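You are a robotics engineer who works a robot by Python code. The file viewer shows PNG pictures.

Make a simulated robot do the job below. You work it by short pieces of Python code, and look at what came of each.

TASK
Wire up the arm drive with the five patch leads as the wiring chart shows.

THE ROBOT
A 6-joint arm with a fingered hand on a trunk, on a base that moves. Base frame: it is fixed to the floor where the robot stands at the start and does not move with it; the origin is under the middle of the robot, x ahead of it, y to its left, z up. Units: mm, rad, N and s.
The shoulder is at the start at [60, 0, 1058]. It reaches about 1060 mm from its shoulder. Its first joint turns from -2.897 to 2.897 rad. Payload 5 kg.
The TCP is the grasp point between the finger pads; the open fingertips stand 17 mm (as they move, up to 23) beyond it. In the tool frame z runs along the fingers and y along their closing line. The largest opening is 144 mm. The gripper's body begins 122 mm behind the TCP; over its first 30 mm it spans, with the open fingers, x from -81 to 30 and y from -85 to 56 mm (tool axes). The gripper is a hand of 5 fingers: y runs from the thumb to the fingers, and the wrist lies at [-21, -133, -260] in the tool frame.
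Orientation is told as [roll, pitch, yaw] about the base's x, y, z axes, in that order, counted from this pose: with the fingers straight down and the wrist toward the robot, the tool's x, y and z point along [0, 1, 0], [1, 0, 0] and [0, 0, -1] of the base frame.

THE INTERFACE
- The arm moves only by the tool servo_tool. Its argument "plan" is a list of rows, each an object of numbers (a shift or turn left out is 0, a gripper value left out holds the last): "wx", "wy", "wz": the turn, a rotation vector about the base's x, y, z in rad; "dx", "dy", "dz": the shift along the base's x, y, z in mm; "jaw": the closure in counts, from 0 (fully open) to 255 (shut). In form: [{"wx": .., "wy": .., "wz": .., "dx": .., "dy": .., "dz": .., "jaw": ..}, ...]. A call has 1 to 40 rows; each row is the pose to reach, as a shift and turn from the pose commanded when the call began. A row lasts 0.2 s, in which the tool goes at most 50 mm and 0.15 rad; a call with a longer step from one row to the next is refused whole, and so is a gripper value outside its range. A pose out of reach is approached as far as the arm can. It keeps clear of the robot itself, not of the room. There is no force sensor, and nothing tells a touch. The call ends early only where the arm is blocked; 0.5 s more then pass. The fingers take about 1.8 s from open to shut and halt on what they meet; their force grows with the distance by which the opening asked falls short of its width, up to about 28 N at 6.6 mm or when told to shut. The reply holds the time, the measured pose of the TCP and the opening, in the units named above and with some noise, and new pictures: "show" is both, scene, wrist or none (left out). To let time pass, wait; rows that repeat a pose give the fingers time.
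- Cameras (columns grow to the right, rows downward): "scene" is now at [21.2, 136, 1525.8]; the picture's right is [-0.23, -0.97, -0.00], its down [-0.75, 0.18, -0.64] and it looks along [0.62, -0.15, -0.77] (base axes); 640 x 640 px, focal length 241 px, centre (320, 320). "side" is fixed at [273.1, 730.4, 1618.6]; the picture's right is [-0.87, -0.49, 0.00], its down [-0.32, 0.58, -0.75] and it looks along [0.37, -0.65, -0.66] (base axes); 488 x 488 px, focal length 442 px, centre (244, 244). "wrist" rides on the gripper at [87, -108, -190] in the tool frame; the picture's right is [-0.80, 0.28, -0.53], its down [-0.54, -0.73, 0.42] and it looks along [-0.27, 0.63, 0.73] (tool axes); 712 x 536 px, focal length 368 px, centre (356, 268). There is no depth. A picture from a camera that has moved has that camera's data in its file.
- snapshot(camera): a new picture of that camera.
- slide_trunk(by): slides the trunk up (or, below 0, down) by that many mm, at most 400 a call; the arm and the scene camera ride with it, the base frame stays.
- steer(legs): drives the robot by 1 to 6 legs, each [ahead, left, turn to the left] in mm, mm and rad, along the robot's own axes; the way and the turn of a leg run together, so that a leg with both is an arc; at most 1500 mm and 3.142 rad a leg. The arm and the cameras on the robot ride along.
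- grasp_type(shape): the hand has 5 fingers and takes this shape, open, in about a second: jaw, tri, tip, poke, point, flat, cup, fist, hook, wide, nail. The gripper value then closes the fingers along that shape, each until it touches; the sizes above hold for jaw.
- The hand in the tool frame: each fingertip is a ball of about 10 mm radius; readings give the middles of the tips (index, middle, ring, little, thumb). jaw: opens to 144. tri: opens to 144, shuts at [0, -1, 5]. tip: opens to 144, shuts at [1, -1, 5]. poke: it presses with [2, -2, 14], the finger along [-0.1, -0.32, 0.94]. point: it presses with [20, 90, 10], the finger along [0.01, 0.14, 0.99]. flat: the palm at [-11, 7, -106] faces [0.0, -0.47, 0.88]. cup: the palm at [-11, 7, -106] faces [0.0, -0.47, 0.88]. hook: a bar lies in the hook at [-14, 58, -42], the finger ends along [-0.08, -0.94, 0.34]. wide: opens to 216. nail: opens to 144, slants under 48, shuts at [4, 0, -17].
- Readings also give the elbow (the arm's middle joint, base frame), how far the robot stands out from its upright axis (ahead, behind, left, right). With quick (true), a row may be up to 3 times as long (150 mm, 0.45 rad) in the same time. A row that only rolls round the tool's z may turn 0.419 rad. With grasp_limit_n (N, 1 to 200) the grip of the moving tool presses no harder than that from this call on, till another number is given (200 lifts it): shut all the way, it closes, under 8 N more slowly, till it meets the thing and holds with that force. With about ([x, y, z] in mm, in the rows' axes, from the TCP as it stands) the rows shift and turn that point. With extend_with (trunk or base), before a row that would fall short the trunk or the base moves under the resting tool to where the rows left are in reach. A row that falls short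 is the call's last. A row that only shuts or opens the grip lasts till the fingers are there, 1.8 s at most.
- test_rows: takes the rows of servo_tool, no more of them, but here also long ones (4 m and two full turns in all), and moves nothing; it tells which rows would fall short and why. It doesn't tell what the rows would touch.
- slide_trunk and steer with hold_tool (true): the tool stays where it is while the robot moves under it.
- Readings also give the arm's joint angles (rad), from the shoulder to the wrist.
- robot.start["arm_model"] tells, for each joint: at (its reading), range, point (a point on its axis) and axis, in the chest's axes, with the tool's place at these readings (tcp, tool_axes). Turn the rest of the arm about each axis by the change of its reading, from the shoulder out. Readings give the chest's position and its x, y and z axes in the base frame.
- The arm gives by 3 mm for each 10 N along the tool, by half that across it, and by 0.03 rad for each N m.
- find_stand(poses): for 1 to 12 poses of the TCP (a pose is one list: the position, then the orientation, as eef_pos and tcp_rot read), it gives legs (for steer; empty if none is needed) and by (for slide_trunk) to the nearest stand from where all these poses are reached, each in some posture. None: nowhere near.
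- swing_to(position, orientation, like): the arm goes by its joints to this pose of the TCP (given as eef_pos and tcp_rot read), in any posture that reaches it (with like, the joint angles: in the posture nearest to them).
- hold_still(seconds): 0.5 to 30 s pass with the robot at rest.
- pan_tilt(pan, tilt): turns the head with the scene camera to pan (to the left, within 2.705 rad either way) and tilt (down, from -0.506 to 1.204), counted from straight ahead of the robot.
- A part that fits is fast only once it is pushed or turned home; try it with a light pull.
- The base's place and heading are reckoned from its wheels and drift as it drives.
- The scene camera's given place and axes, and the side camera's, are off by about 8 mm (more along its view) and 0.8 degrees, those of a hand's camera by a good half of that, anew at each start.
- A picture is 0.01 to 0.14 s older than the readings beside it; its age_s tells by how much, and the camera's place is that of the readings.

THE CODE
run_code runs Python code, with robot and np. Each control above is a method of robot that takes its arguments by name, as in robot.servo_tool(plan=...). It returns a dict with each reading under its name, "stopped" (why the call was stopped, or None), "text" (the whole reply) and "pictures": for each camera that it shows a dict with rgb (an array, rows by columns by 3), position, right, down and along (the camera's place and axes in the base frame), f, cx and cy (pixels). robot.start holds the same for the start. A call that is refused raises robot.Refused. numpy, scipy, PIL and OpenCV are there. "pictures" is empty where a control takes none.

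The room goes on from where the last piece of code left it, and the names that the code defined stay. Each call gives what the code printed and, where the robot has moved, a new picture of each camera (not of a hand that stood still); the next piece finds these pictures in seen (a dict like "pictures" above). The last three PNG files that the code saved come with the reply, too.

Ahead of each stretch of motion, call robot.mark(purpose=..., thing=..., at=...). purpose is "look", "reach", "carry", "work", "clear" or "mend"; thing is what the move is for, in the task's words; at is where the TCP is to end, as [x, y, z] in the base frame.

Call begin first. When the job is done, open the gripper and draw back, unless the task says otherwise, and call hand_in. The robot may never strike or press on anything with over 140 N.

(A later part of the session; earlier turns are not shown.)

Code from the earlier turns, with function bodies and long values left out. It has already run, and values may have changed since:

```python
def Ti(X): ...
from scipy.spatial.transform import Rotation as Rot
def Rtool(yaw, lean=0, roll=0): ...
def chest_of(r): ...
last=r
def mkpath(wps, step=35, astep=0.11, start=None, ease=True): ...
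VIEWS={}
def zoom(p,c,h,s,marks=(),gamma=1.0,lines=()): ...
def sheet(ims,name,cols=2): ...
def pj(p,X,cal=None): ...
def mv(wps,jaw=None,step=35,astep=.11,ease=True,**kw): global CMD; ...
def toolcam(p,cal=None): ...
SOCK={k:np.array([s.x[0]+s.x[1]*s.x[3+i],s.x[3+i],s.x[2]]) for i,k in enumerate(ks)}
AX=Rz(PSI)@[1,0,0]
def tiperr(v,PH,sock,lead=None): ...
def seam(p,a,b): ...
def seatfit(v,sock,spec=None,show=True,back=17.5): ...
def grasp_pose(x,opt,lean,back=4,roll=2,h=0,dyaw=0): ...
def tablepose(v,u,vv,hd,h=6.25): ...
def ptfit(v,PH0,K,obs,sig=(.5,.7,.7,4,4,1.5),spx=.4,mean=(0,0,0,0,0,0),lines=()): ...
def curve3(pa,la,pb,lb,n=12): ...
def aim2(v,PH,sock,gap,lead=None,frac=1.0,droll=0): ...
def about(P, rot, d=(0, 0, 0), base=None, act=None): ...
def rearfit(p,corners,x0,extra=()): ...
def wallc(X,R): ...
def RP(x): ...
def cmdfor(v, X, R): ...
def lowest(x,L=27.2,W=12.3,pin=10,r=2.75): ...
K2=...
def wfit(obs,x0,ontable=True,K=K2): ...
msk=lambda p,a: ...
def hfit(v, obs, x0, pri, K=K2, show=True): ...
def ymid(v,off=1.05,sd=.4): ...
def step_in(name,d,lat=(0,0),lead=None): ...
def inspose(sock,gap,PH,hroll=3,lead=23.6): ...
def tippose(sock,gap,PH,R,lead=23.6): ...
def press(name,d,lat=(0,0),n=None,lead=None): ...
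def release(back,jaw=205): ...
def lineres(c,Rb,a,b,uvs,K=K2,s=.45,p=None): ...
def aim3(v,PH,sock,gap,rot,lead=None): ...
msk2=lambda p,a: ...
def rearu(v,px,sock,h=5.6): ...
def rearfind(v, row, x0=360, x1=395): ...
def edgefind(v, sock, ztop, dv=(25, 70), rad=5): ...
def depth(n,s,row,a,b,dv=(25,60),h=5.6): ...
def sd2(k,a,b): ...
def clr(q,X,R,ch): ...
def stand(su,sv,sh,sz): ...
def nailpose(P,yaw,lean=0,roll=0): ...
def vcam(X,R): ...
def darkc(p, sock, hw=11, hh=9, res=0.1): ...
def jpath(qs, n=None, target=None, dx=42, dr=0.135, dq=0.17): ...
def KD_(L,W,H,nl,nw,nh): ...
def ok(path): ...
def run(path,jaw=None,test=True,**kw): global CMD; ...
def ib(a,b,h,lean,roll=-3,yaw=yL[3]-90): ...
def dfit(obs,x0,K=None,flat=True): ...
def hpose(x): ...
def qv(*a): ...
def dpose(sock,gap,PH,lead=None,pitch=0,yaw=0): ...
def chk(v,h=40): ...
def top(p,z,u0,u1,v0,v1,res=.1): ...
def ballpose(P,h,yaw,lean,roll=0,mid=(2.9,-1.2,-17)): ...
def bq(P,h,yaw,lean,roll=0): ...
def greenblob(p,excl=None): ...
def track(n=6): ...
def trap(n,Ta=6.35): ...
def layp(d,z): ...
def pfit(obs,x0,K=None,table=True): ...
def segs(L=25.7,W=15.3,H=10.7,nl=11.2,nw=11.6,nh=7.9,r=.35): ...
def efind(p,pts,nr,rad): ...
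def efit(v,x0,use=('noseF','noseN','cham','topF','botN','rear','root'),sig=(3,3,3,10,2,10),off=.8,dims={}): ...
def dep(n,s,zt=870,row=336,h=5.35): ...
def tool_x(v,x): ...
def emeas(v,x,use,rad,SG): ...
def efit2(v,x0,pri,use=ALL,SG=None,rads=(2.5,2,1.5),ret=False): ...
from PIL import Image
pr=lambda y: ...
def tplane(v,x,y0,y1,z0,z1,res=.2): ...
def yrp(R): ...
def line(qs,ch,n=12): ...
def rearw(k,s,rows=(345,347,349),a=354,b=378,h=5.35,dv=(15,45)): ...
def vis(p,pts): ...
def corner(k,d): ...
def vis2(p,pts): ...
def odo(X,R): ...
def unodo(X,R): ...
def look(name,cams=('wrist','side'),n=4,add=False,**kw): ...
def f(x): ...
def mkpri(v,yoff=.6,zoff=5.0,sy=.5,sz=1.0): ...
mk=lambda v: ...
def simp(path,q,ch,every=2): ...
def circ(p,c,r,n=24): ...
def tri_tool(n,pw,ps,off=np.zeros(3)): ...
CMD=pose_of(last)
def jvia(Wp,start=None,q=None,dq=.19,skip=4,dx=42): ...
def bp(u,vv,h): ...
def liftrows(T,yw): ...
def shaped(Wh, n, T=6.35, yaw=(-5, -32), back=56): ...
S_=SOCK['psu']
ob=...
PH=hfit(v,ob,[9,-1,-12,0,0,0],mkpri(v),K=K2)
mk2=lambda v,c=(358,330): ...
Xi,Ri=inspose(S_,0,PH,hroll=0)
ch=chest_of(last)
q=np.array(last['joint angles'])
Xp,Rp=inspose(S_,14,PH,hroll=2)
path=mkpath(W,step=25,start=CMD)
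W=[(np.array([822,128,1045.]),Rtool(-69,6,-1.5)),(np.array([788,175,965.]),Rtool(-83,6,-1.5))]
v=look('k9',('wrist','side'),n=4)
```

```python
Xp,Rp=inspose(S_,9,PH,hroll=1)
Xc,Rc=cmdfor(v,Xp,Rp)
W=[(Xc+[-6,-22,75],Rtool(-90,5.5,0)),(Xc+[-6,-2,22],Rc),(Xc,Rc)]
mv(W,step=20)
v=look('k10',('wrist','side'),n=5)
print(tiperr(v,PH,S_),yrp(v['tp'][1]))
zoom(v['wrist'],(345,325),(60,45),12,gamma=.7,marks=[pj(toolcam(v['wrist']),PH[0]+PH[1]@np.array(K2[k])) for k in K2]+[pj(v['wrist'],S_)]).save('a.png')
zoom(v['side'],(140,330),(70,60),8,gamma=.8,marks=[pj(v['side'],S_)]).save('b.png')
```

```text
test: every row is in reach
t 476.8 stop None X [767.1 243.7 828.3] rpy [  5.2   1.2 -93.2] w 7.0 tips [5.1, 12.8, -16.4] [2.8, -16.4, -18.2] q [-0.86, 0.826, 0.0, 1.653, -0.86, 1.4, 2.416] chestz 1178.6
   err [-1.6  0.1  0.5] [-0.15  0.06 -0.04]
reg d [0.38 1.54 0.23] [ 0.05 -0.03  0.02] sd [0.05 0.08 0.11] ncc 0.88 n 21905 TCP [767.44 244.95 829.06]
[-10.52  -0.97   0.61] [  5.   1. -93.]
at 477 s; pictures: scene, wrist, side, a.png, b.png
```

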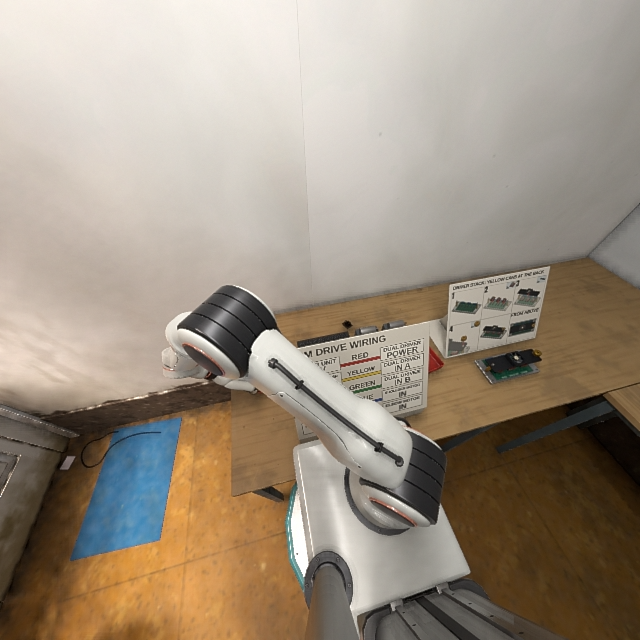

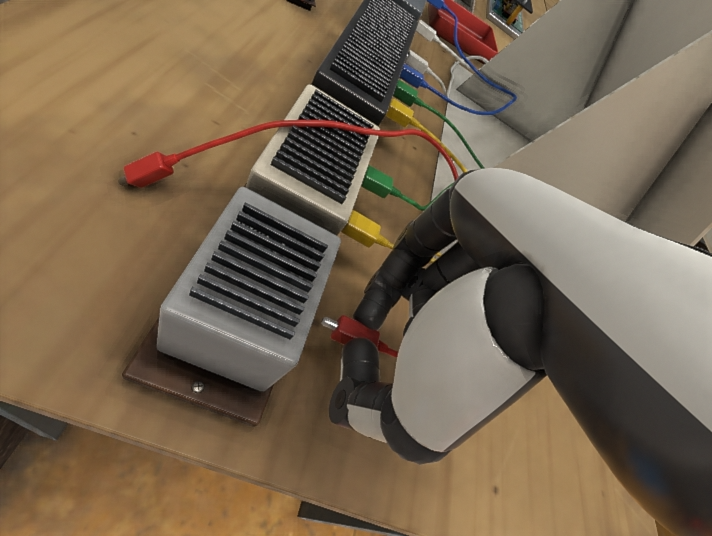

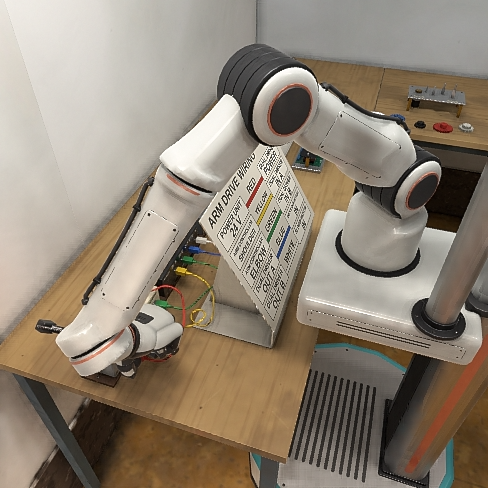

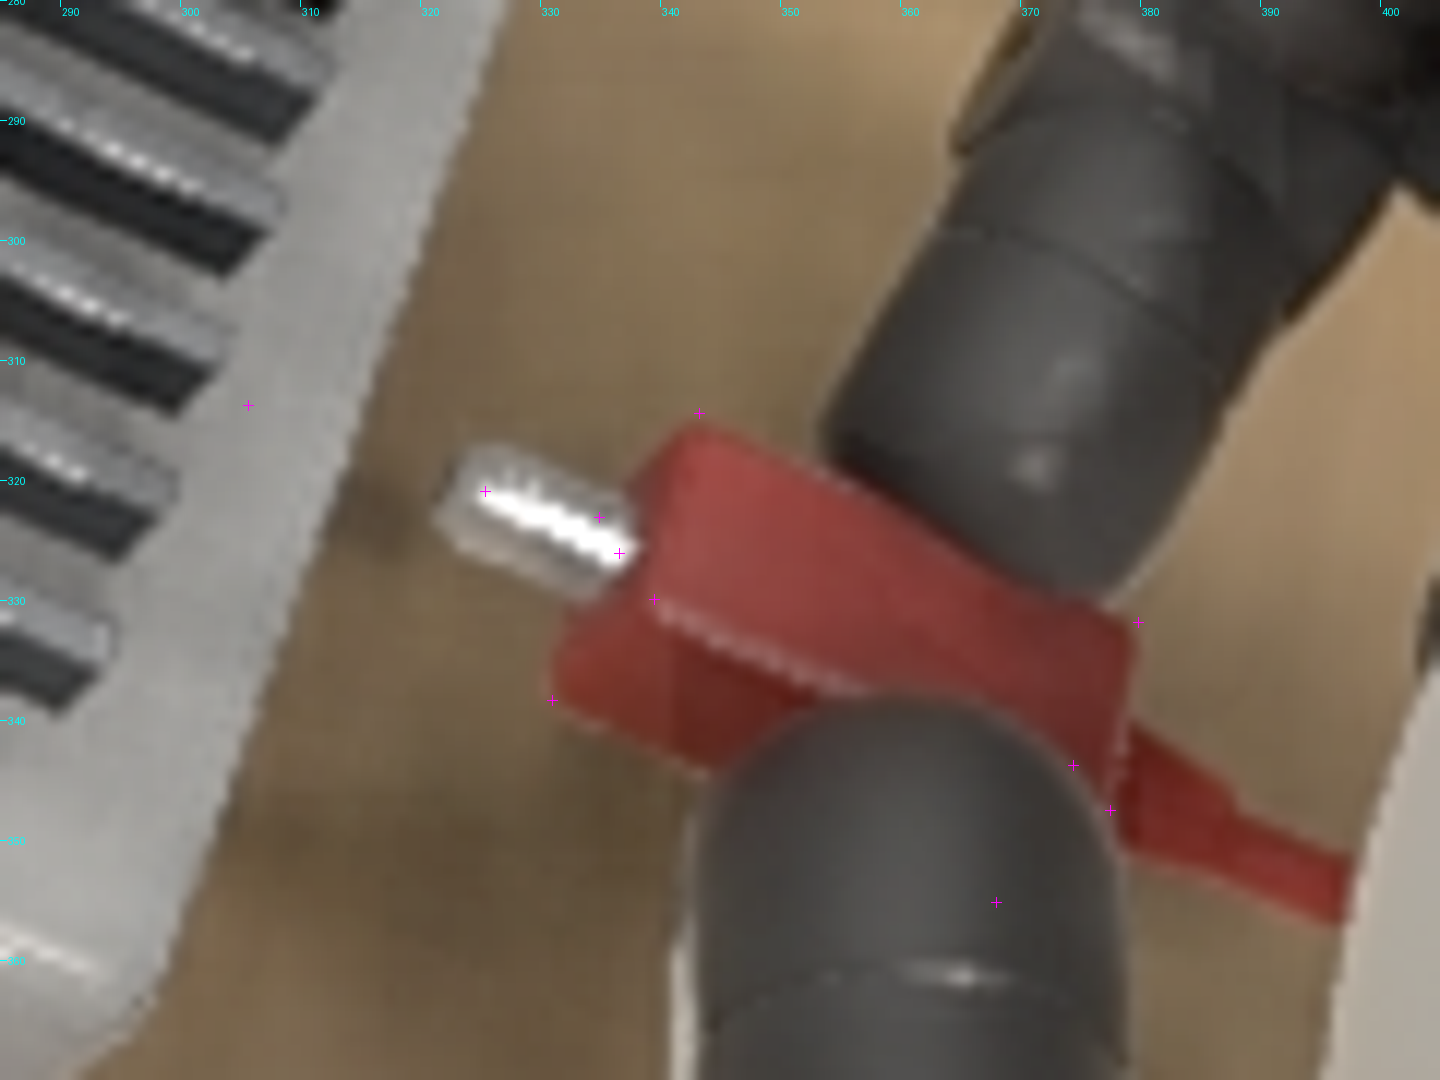

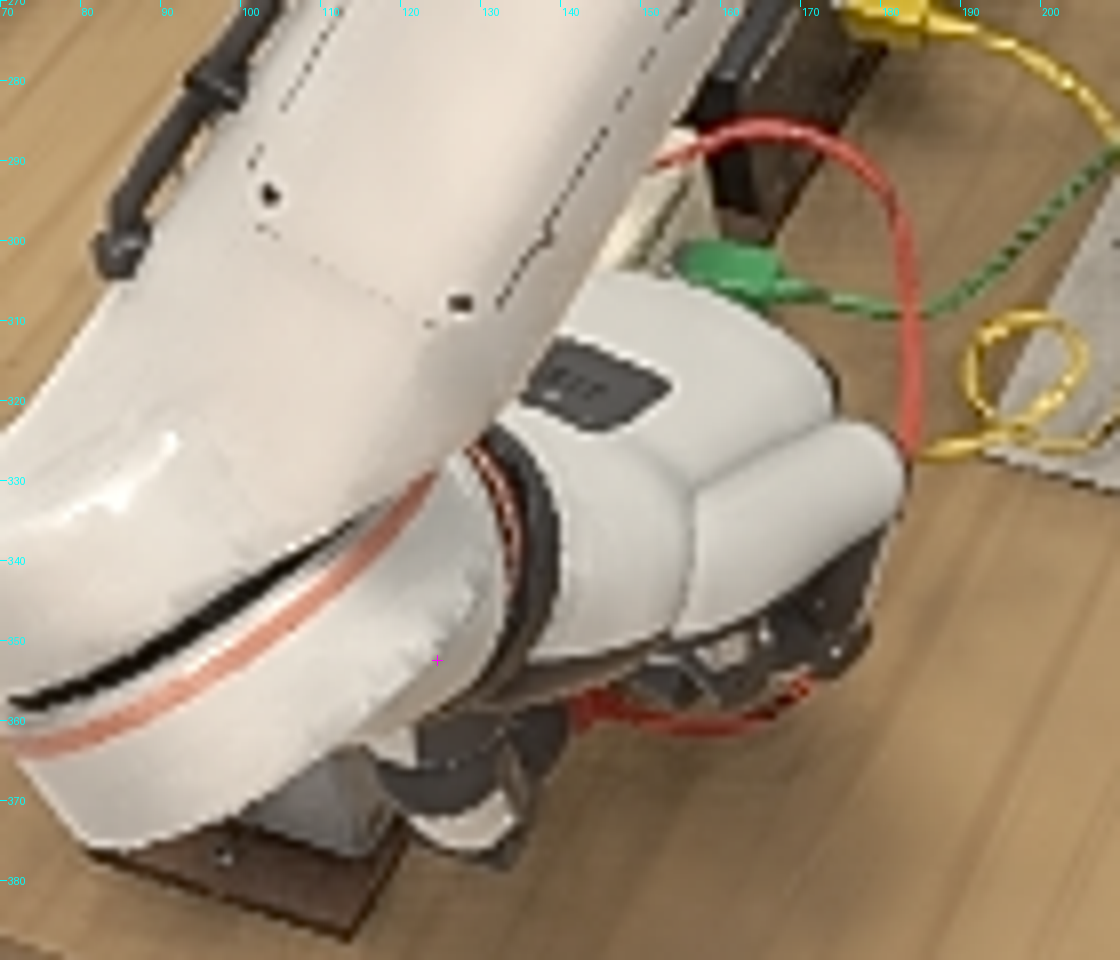

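```python
ob={'tip':np.array([325.8,321.8]),'TFF':np.array([343.3,315.3]),'TFN':np.array([339.2,329.9]),'BFN':np.array([331.2,338.0]),'TRF':np.array([379.5,332.0])}
PH=hfit(v,ob,[9,-1,-12,0,0,0],mkpri(v),K=K2)
print(tiperr(v,PH,S_))
top(v['wrist'],869,795,895,190,305,res=.1).save('a.png')
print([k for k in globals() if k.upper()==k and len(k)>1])
print(SOCK)
```

```text
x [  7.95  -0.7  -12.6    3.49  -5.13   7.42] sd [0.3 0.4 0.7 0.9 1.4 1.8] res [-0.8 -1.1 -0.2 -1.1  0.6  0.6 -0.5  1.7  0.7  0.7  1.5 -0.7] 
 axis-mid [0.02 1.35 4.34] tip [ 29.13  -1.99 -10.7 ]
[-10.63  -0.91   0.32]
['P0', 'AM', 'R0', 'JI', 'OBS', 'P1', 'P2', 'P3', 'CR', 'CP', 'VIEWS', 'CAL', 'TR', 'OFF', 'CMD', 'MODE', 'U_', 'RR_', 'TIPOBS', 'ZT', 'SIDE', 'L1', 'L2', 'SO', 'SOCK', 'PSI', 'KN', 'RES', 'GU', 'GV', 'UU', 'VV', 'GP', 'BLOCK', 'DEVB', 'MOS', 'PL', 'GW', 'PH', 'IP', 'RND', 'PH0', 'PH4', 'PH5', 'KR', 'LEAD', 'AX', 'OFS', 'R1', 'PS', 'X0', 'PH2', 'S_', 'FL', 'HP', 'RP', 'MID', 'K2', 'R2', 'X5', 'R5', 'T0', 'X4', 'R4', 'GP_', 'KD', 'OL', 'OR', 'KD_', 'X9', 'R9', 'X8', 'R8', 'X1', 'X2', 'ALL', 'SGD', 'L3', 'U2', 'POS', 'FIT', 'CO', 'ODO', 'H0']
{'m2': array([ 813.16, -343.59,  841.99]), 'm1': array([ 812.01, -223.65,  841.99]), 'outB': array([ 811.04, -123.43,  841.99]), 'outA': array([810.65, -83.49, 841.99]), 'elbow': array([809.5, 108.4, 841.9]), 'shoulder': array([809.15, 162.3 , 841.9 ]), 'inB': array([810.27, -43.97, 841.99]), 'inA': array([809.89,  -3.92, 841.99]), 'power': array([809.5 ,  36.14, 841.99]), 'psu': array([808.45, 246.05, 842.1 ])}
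at 477 s; pictures: a.png
```

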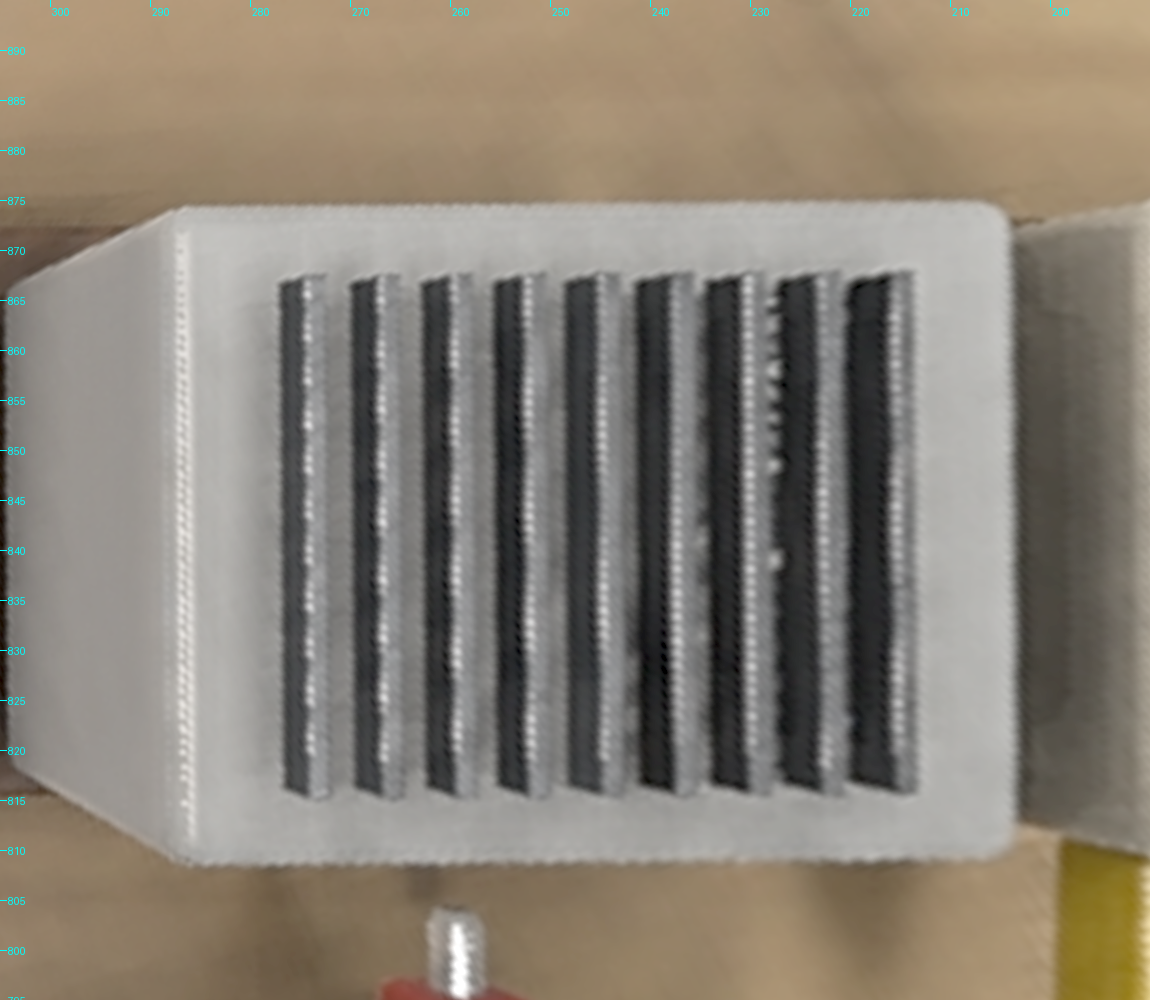

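```python
robot.mark(purpose='work',thing='red plug into the POWER UNIT 24 V socket',at=list(map(float,Ti(Xi+AX*6))))
v=press('k11',8.6,(0.75,-0.3),n=3)
```

```text
test: every row is in reach
t 477.9 stop None X [775.4 245.2 827.5] rpy [  5.2   1.2 -93.2] w 7.0 tips [5.1, 12.8, -16.4] [2.8, -16.4, -18.2] q [-0.85, 0.84, 0.0, 1.628, -0.866, 1.408, 2.402] chestz 1178.6
   err [-1.9  0.8  0. ] [-0.14  0.11 -0.04]
reg d [ 0.67  1.44 -0.1 ] [-0.03 -0.01  0.01] sd [0.05 0.08 0.1 ] ncc 0.91 n 22756 TCP [775.75 246.3  827.7 ]
>> k11 tip [-2.31  0.44 -1.06] give [-1.59  1.85  0.24] [-0.21  0.07 -0.02]
at 478 s; pictures: scene, wrist, side
```

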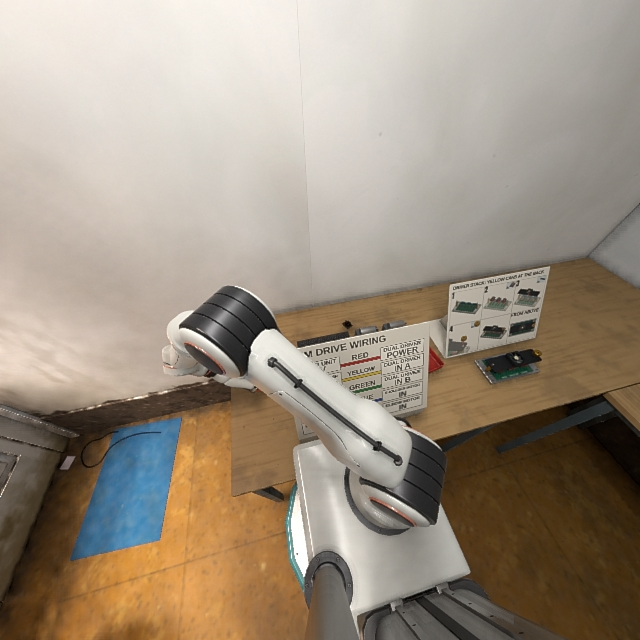

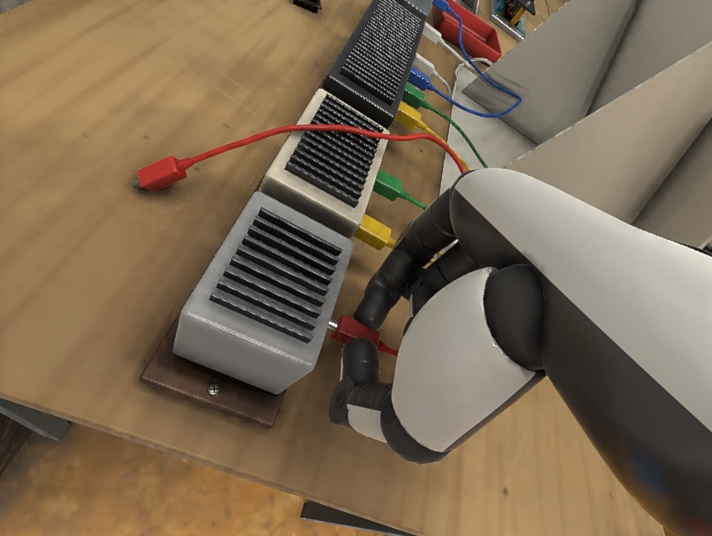

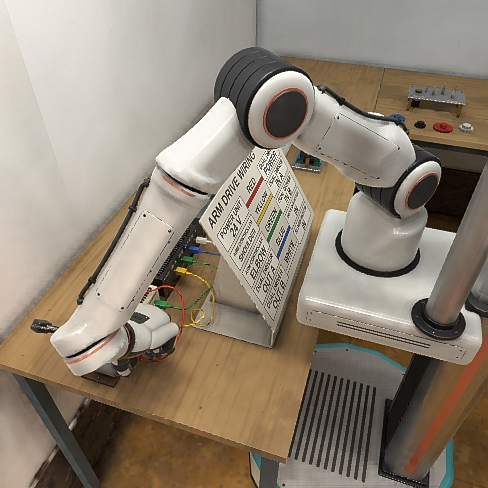

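```python
X,R=CMD
run((CMD,[(X+AX*1.0+[0,-.3,.85],R),(X+AX*2.3+[0,-.3,.85],R),(X+AX*3.6+[0,-.3,.85],R),(X+AX*4.8+[0,-.3,.85],R)]))
v=look('k12',('wrist',),n=5)
print(tiperr(v,PH,S_),v['tp'][0]-CMD[0],np.degrees(Rot.from_matrix(v['tp'][1]@CMD[1].T).as_rotvec()).round(2))
mk2(v).save('a.png')
```

```text
test: every row is in reach
t 479.0 stop None X [780.6 243.4 829.4] rpy [  5.2   1.2 -93.2] w 7.0 tips [5.1, 12.8, -16.4] [2.8, -16.4, -18.2] q [-0.843, 0.841, 0.0, 1.62, -0.871, 1.412, 2.393] chestz 1178.6
   err [-1.6 -0.8  1.1] [-0.15  0.06 -0.04]
reg d [ 0.4   1.52 -0.51] [-0.05 -0.04 -0.03] sd [0.05 0.08 0.1 ] ncc 0.91 n 23963 TCP [780.41 245.38 828.92]
[ 2.34 -0.48  0.18] [-1.74  1.19  0.61] [-0.21  0.03 -0.03]
at 479 s; pictures: scene, wrist, side, a.png
```

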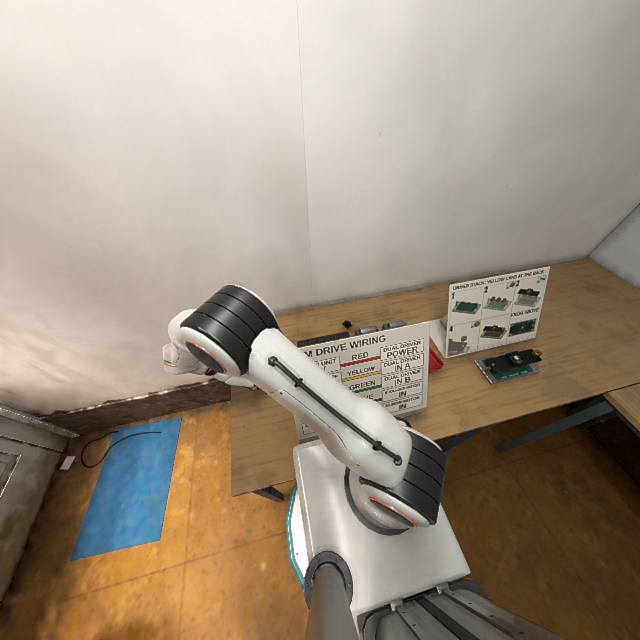

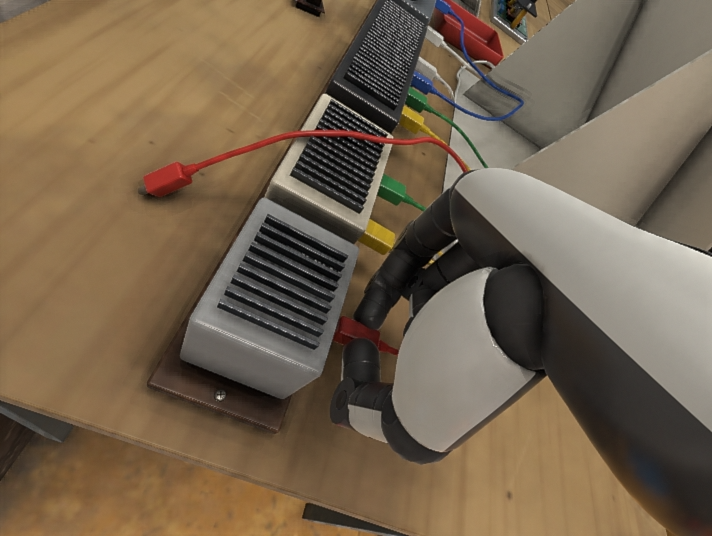

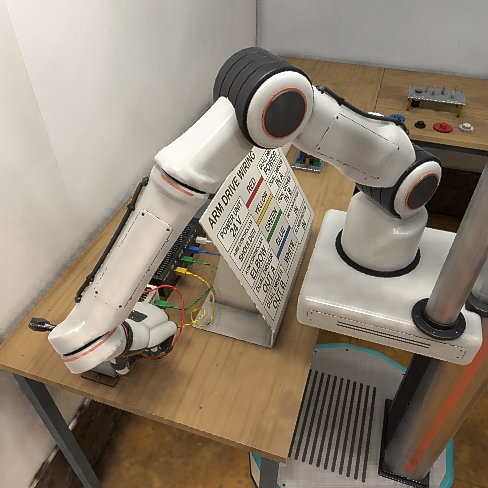

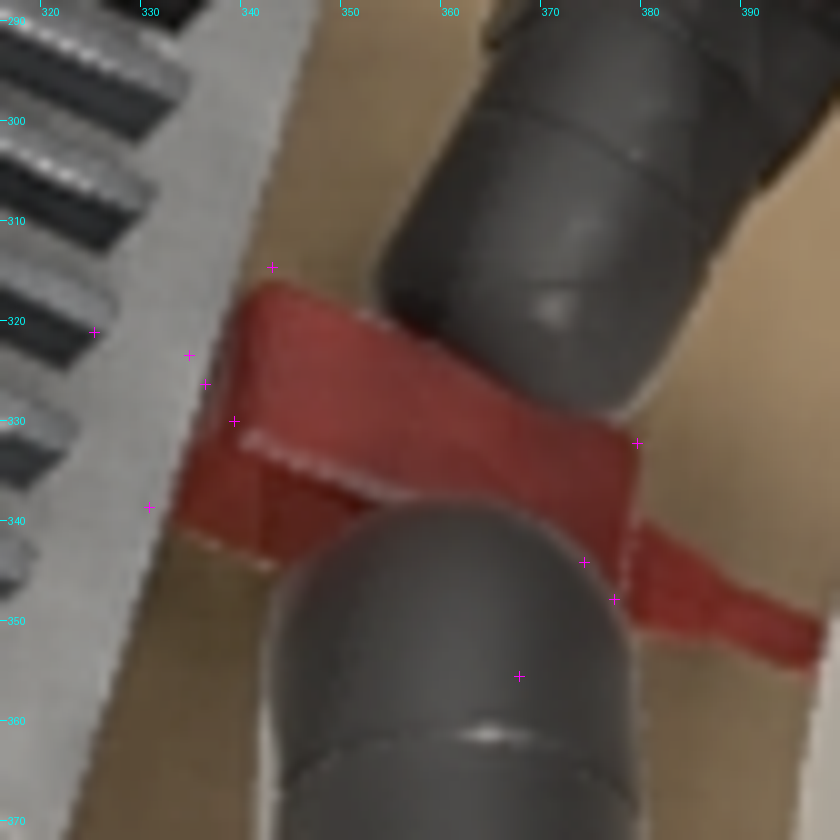

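```python
sheet([zoom(VIEWS[k]['wrist'],(362,335),(38,30),13,gamma=.6) for k in ('k11','k12')],'a.png',1)
print(v['r']['fingertips'])
```

```text
[[5.1, 12.8, -16.4], [-11.9, -3.2, -84.2], [-36.2, -6.7, -93.1], [-52.1, -7.6, -99.7], [2.8, -16.4, -18.2]]
at 479 s; pictures: a.png
```

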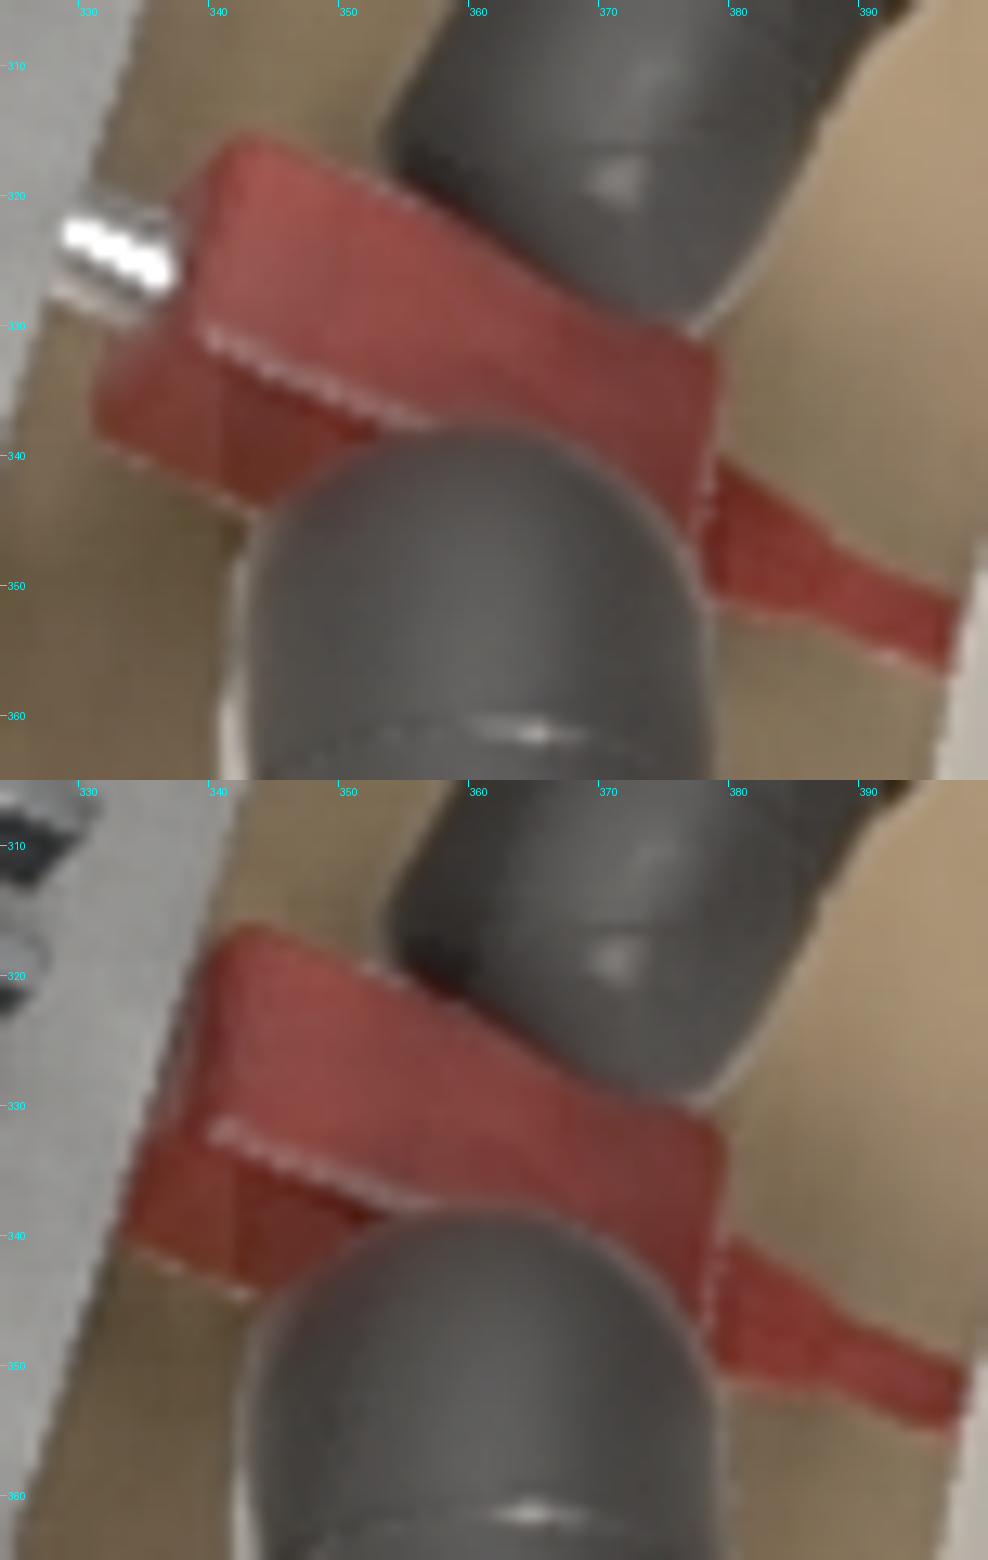

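```python
X,R=CMD
run((CMD,[(X+AX*1.0+[0,.8,0],R),(X+AX*2.2+[0,1.1,0],R),(X+AX*3.4+[0,1.1,0],R)]),grasp_limit_n=200)
v=look('k13',('wrist',),n=5)
print(tiperr(v,PH,S_),v['tp'][0]-CMD[0],np.degrees(Rot.from_matrix(v['tp'][1]@CMD[1].T).as_rotvec()).round(2))
rearw('k13','psu',rows=(335,337,339),a=372,b=388,h=6.15,dv=(10,35))
rearw('k12','psu',rows=(335,337,339),a=372,b=388,h=6.15,dv=(10,35))
mk2(v).save('a.png')
```

```text
test: every row is in reach
t 479.8 stop None X [782.7 244.1 829.6] rpy [  5.3   1.3 -93.3] w 6.3 tips [5.8, 13.0, -15.7] [0.9, -14.6, -18.1] q [-0.84, 0.846, 0.0, 1.609, -0.873, 1.421, 2.388] chestz 1178.5
   err [-2.9 -1.2  1.3] [-0.1  -0.06 -0.16]
reg d [ 0.19  1.47 -0.48] [-0.04 -0.01  0.  ] sd [0.05 0.08 0.1 ] ncc 0.91 n 24391 TCP [782.41 245.44 829.3 ]
[ 4.34 -0.51  0.58] [-3.13  0.12  1.  ] [-0.27 -0.   -0.23]
k13 rear [32.65, 32.82, 32.97] TCP [-26.04  -0.61 -12.8 ] give [-3.13  0.12  1.  ] edge (0.11, 0.07)
k12 rear [34.28, 34.42, 34.44] TCP [-28.04  -0.67 -13.18] give [-1.74  1.19  0.61] edge (0.14, 0.33)
at 480 s; pictures: scene, wrist, side, a.png
```

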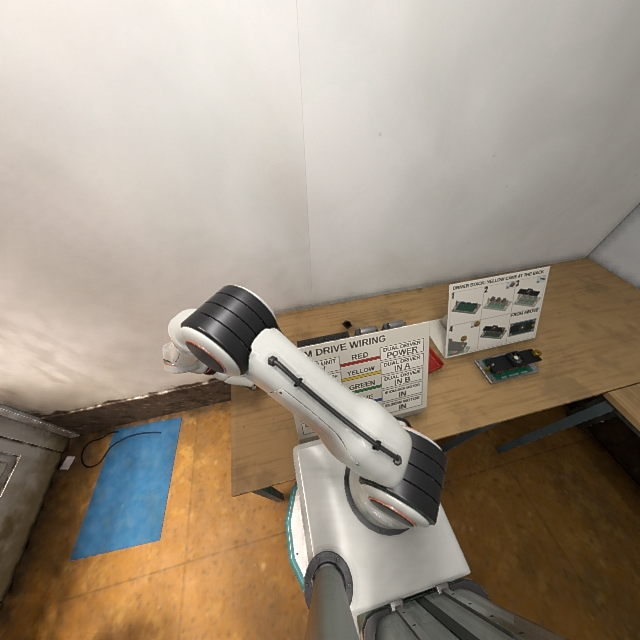

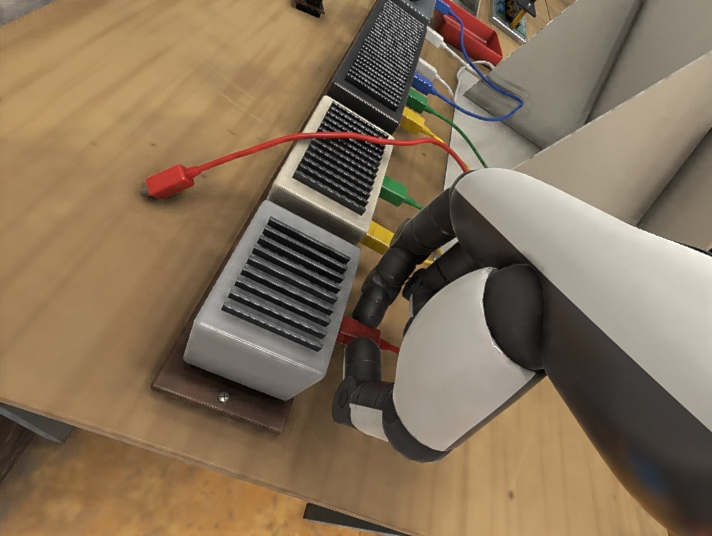

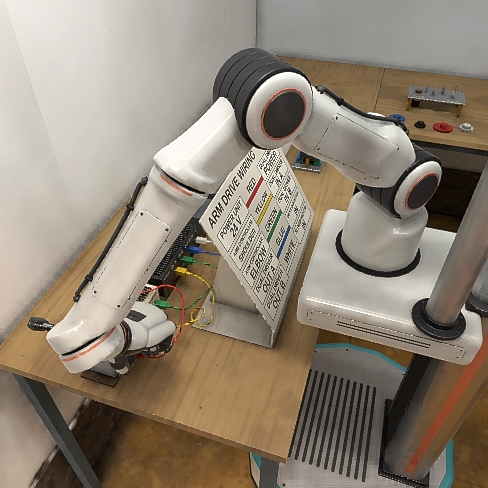

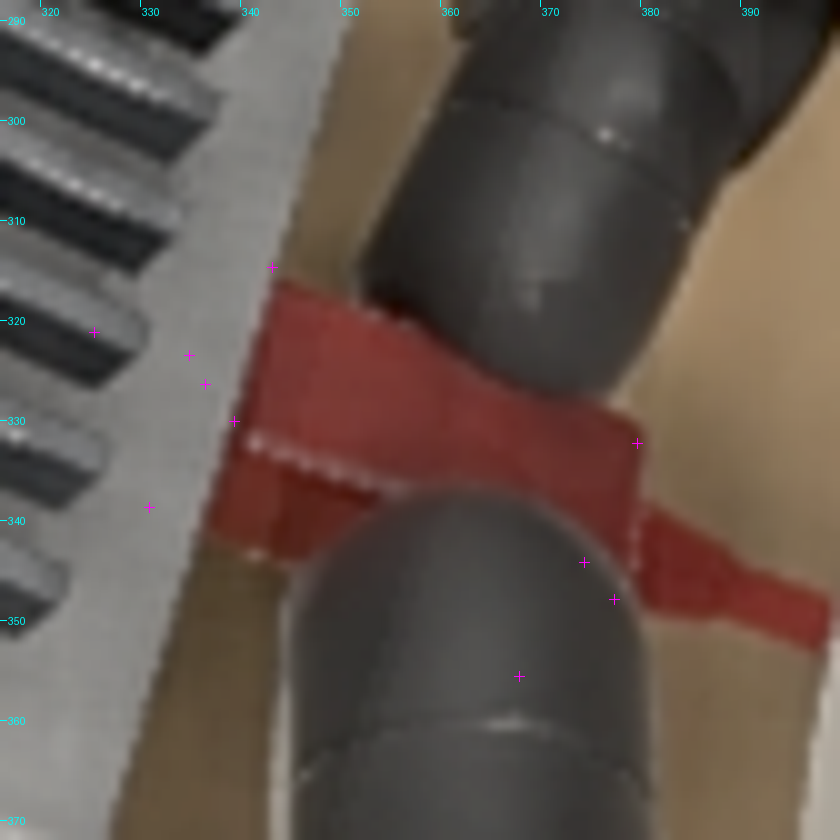

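```python
sheet([top(VIEWS[k]['wrist'],848.2,755,815,225,268,res=.07) for k in ('k11','k12','k13')],'a.png',3)
```

```text
at 480 s; pictures: a.png
```

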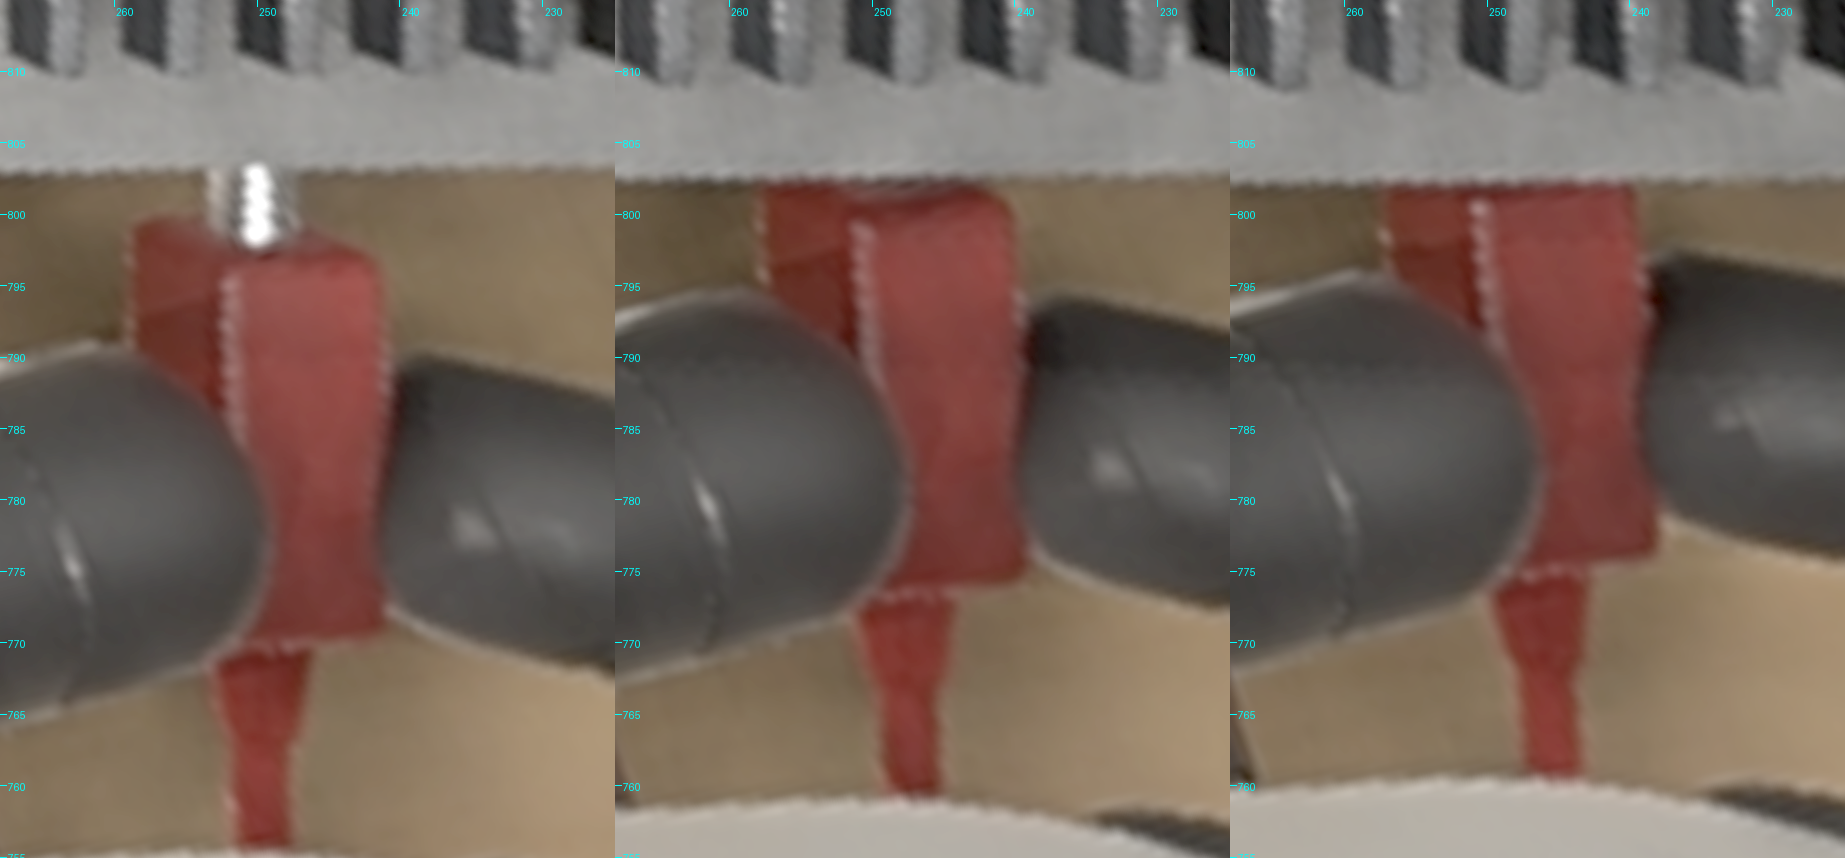

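```python
P=S_+AX*2
Xa=v['tp'][0]
W=[about(P,(0,0,-1.6),AX*.6+[0,.2,-.2],act=Xa),about(P,(0,0,-3.2),AX*1.6+[0,.3,-.4],act=Xa),about(P,(0,0,-3.2),AX*3.0+[0,.3,-.4],act=Xa),about(P,(0,0,-3.2),AX*4.2+[0,.3,-.4],act=Xa)]
run((CMD,W))
v=look('k14',('wrist',),n=5)
print(np.degrees(Rot.from_matrix(v['tp'][1]@CMD[1].T).as_rotvec()).round(2))
rearw('k14','psu',rows=(335,337,339),a=374,b=390,h=6.15,dv=(10,35))
sheet([top(VIEWS[k]['wrist'],848.2,755,815,225,268,res=.07) for k in ('k13','k14')],'a.png',2)
```

```text
test: every row is in reach
t 480.9 stop None X [784.6 246.1 828.2] rpy [  5.2   1.3 -96.6] w 6.2 tips [5.8, 13.0, -15.7] [0.9, -14.6, -18.1] q [-0.831, 0.866, 0.0, 1.573, -0.853, 1.454, 2.398] chestz 1178.5
   err [-5.2 -1.1  0.3] [-0.09  0.06 -0.28]
reg d [ 0.33  1.8  -0.39] [-0.02 -0.03 -0.01] sd [0.05 0.09 0.12] ncc 0.9 n 23123 TCP [784.48 247.72 828.7 ]
[-0.09  0.   -0.34]
k14 rear [30.78, 30.75, 31.0] TCP [-23.97   1.67 -13.4 ] give [-5.27  0.49  0.79] edge (0.13, 0.09)
at 481 s; pictures: scene, wrist, side, a.png
```

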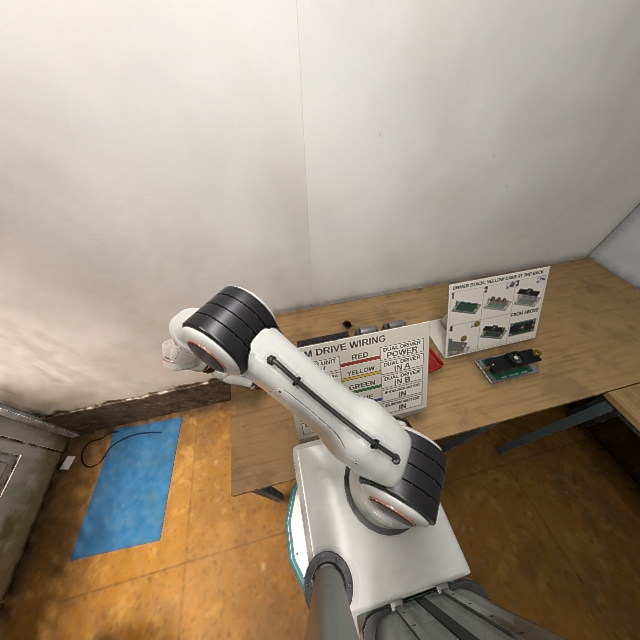

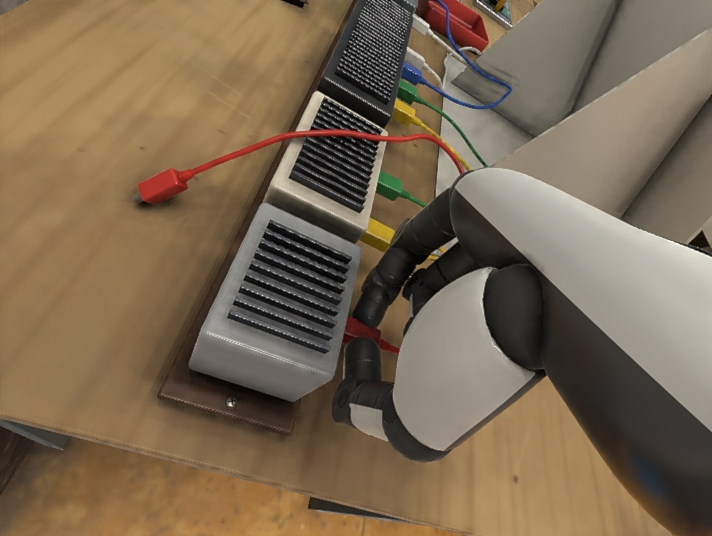

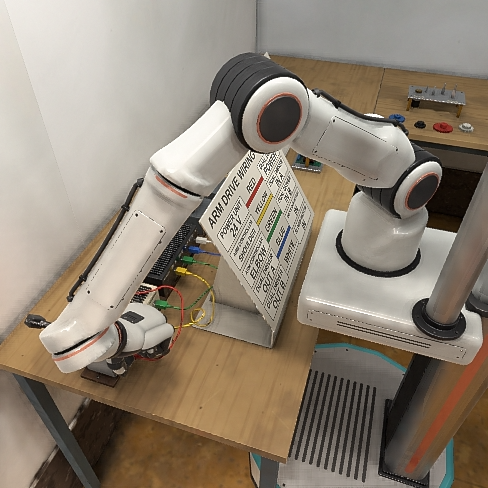

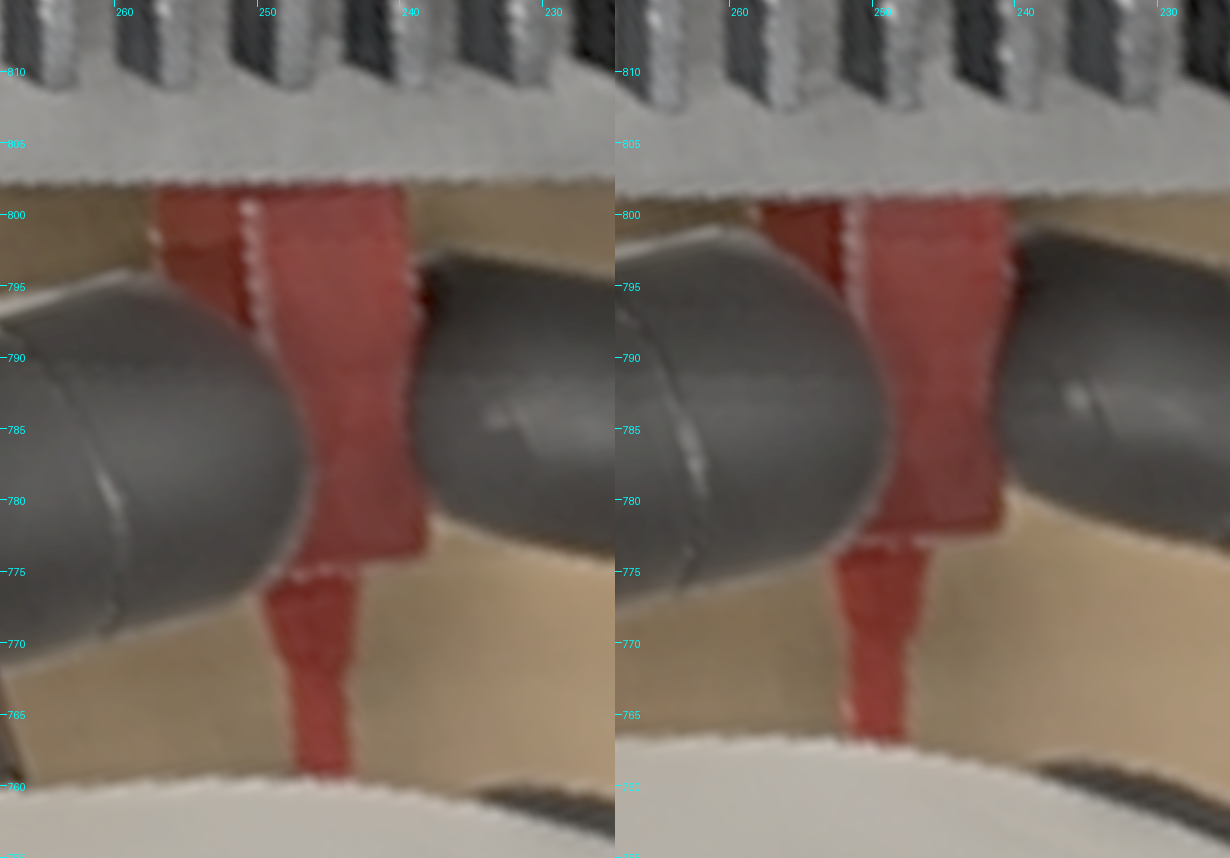

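```python
v=press('k15',2.6,(0,-.1),n=2)
rearw('k15','psu',rows=(335,337,339),a=374,b=390,h=6.15,dv=(10,35))
sheet([top(VIEWS[k]['wrist'],848.2,755,815,225,268,res=.07) for k in ('k14','k15')],'a.png',2)
```

```text
t 481.6 stop None X [788.4 246.3 829.1] rpy [  5.2   1.3 -96.6] w 6.2 tips [5.8, 13.0, -15.7] [0.9, -14.6, -18.1] q [-0.826, 0.869, 0.0, 1.564, -0.857, 1.457, 2.389] chestz 1178.5
   err [-4.  -1.   1.3] [-0.09  0.06 -0.28]
reg d [-0.14  1.31 -0.72] [-0.07 -0.11 -0.03] sd [0.05 0.09 0.12] ncc 0.9 n 23824 TCP [788.19 247.44 828.62]
>> k15 tip [10.06 -0.29 -0.09] give [-4.16  0.19  0.81] [-0.07 -0.03 -0.3 ]
k15 rear [26.98, 26.95, 26.97] TCP [-20.26   1.39 -13.48] give [-4.16  0.19  0.81] edge (0.28, 0.19)
at 482 s; pictures: scene, wrist, side, a.png
```

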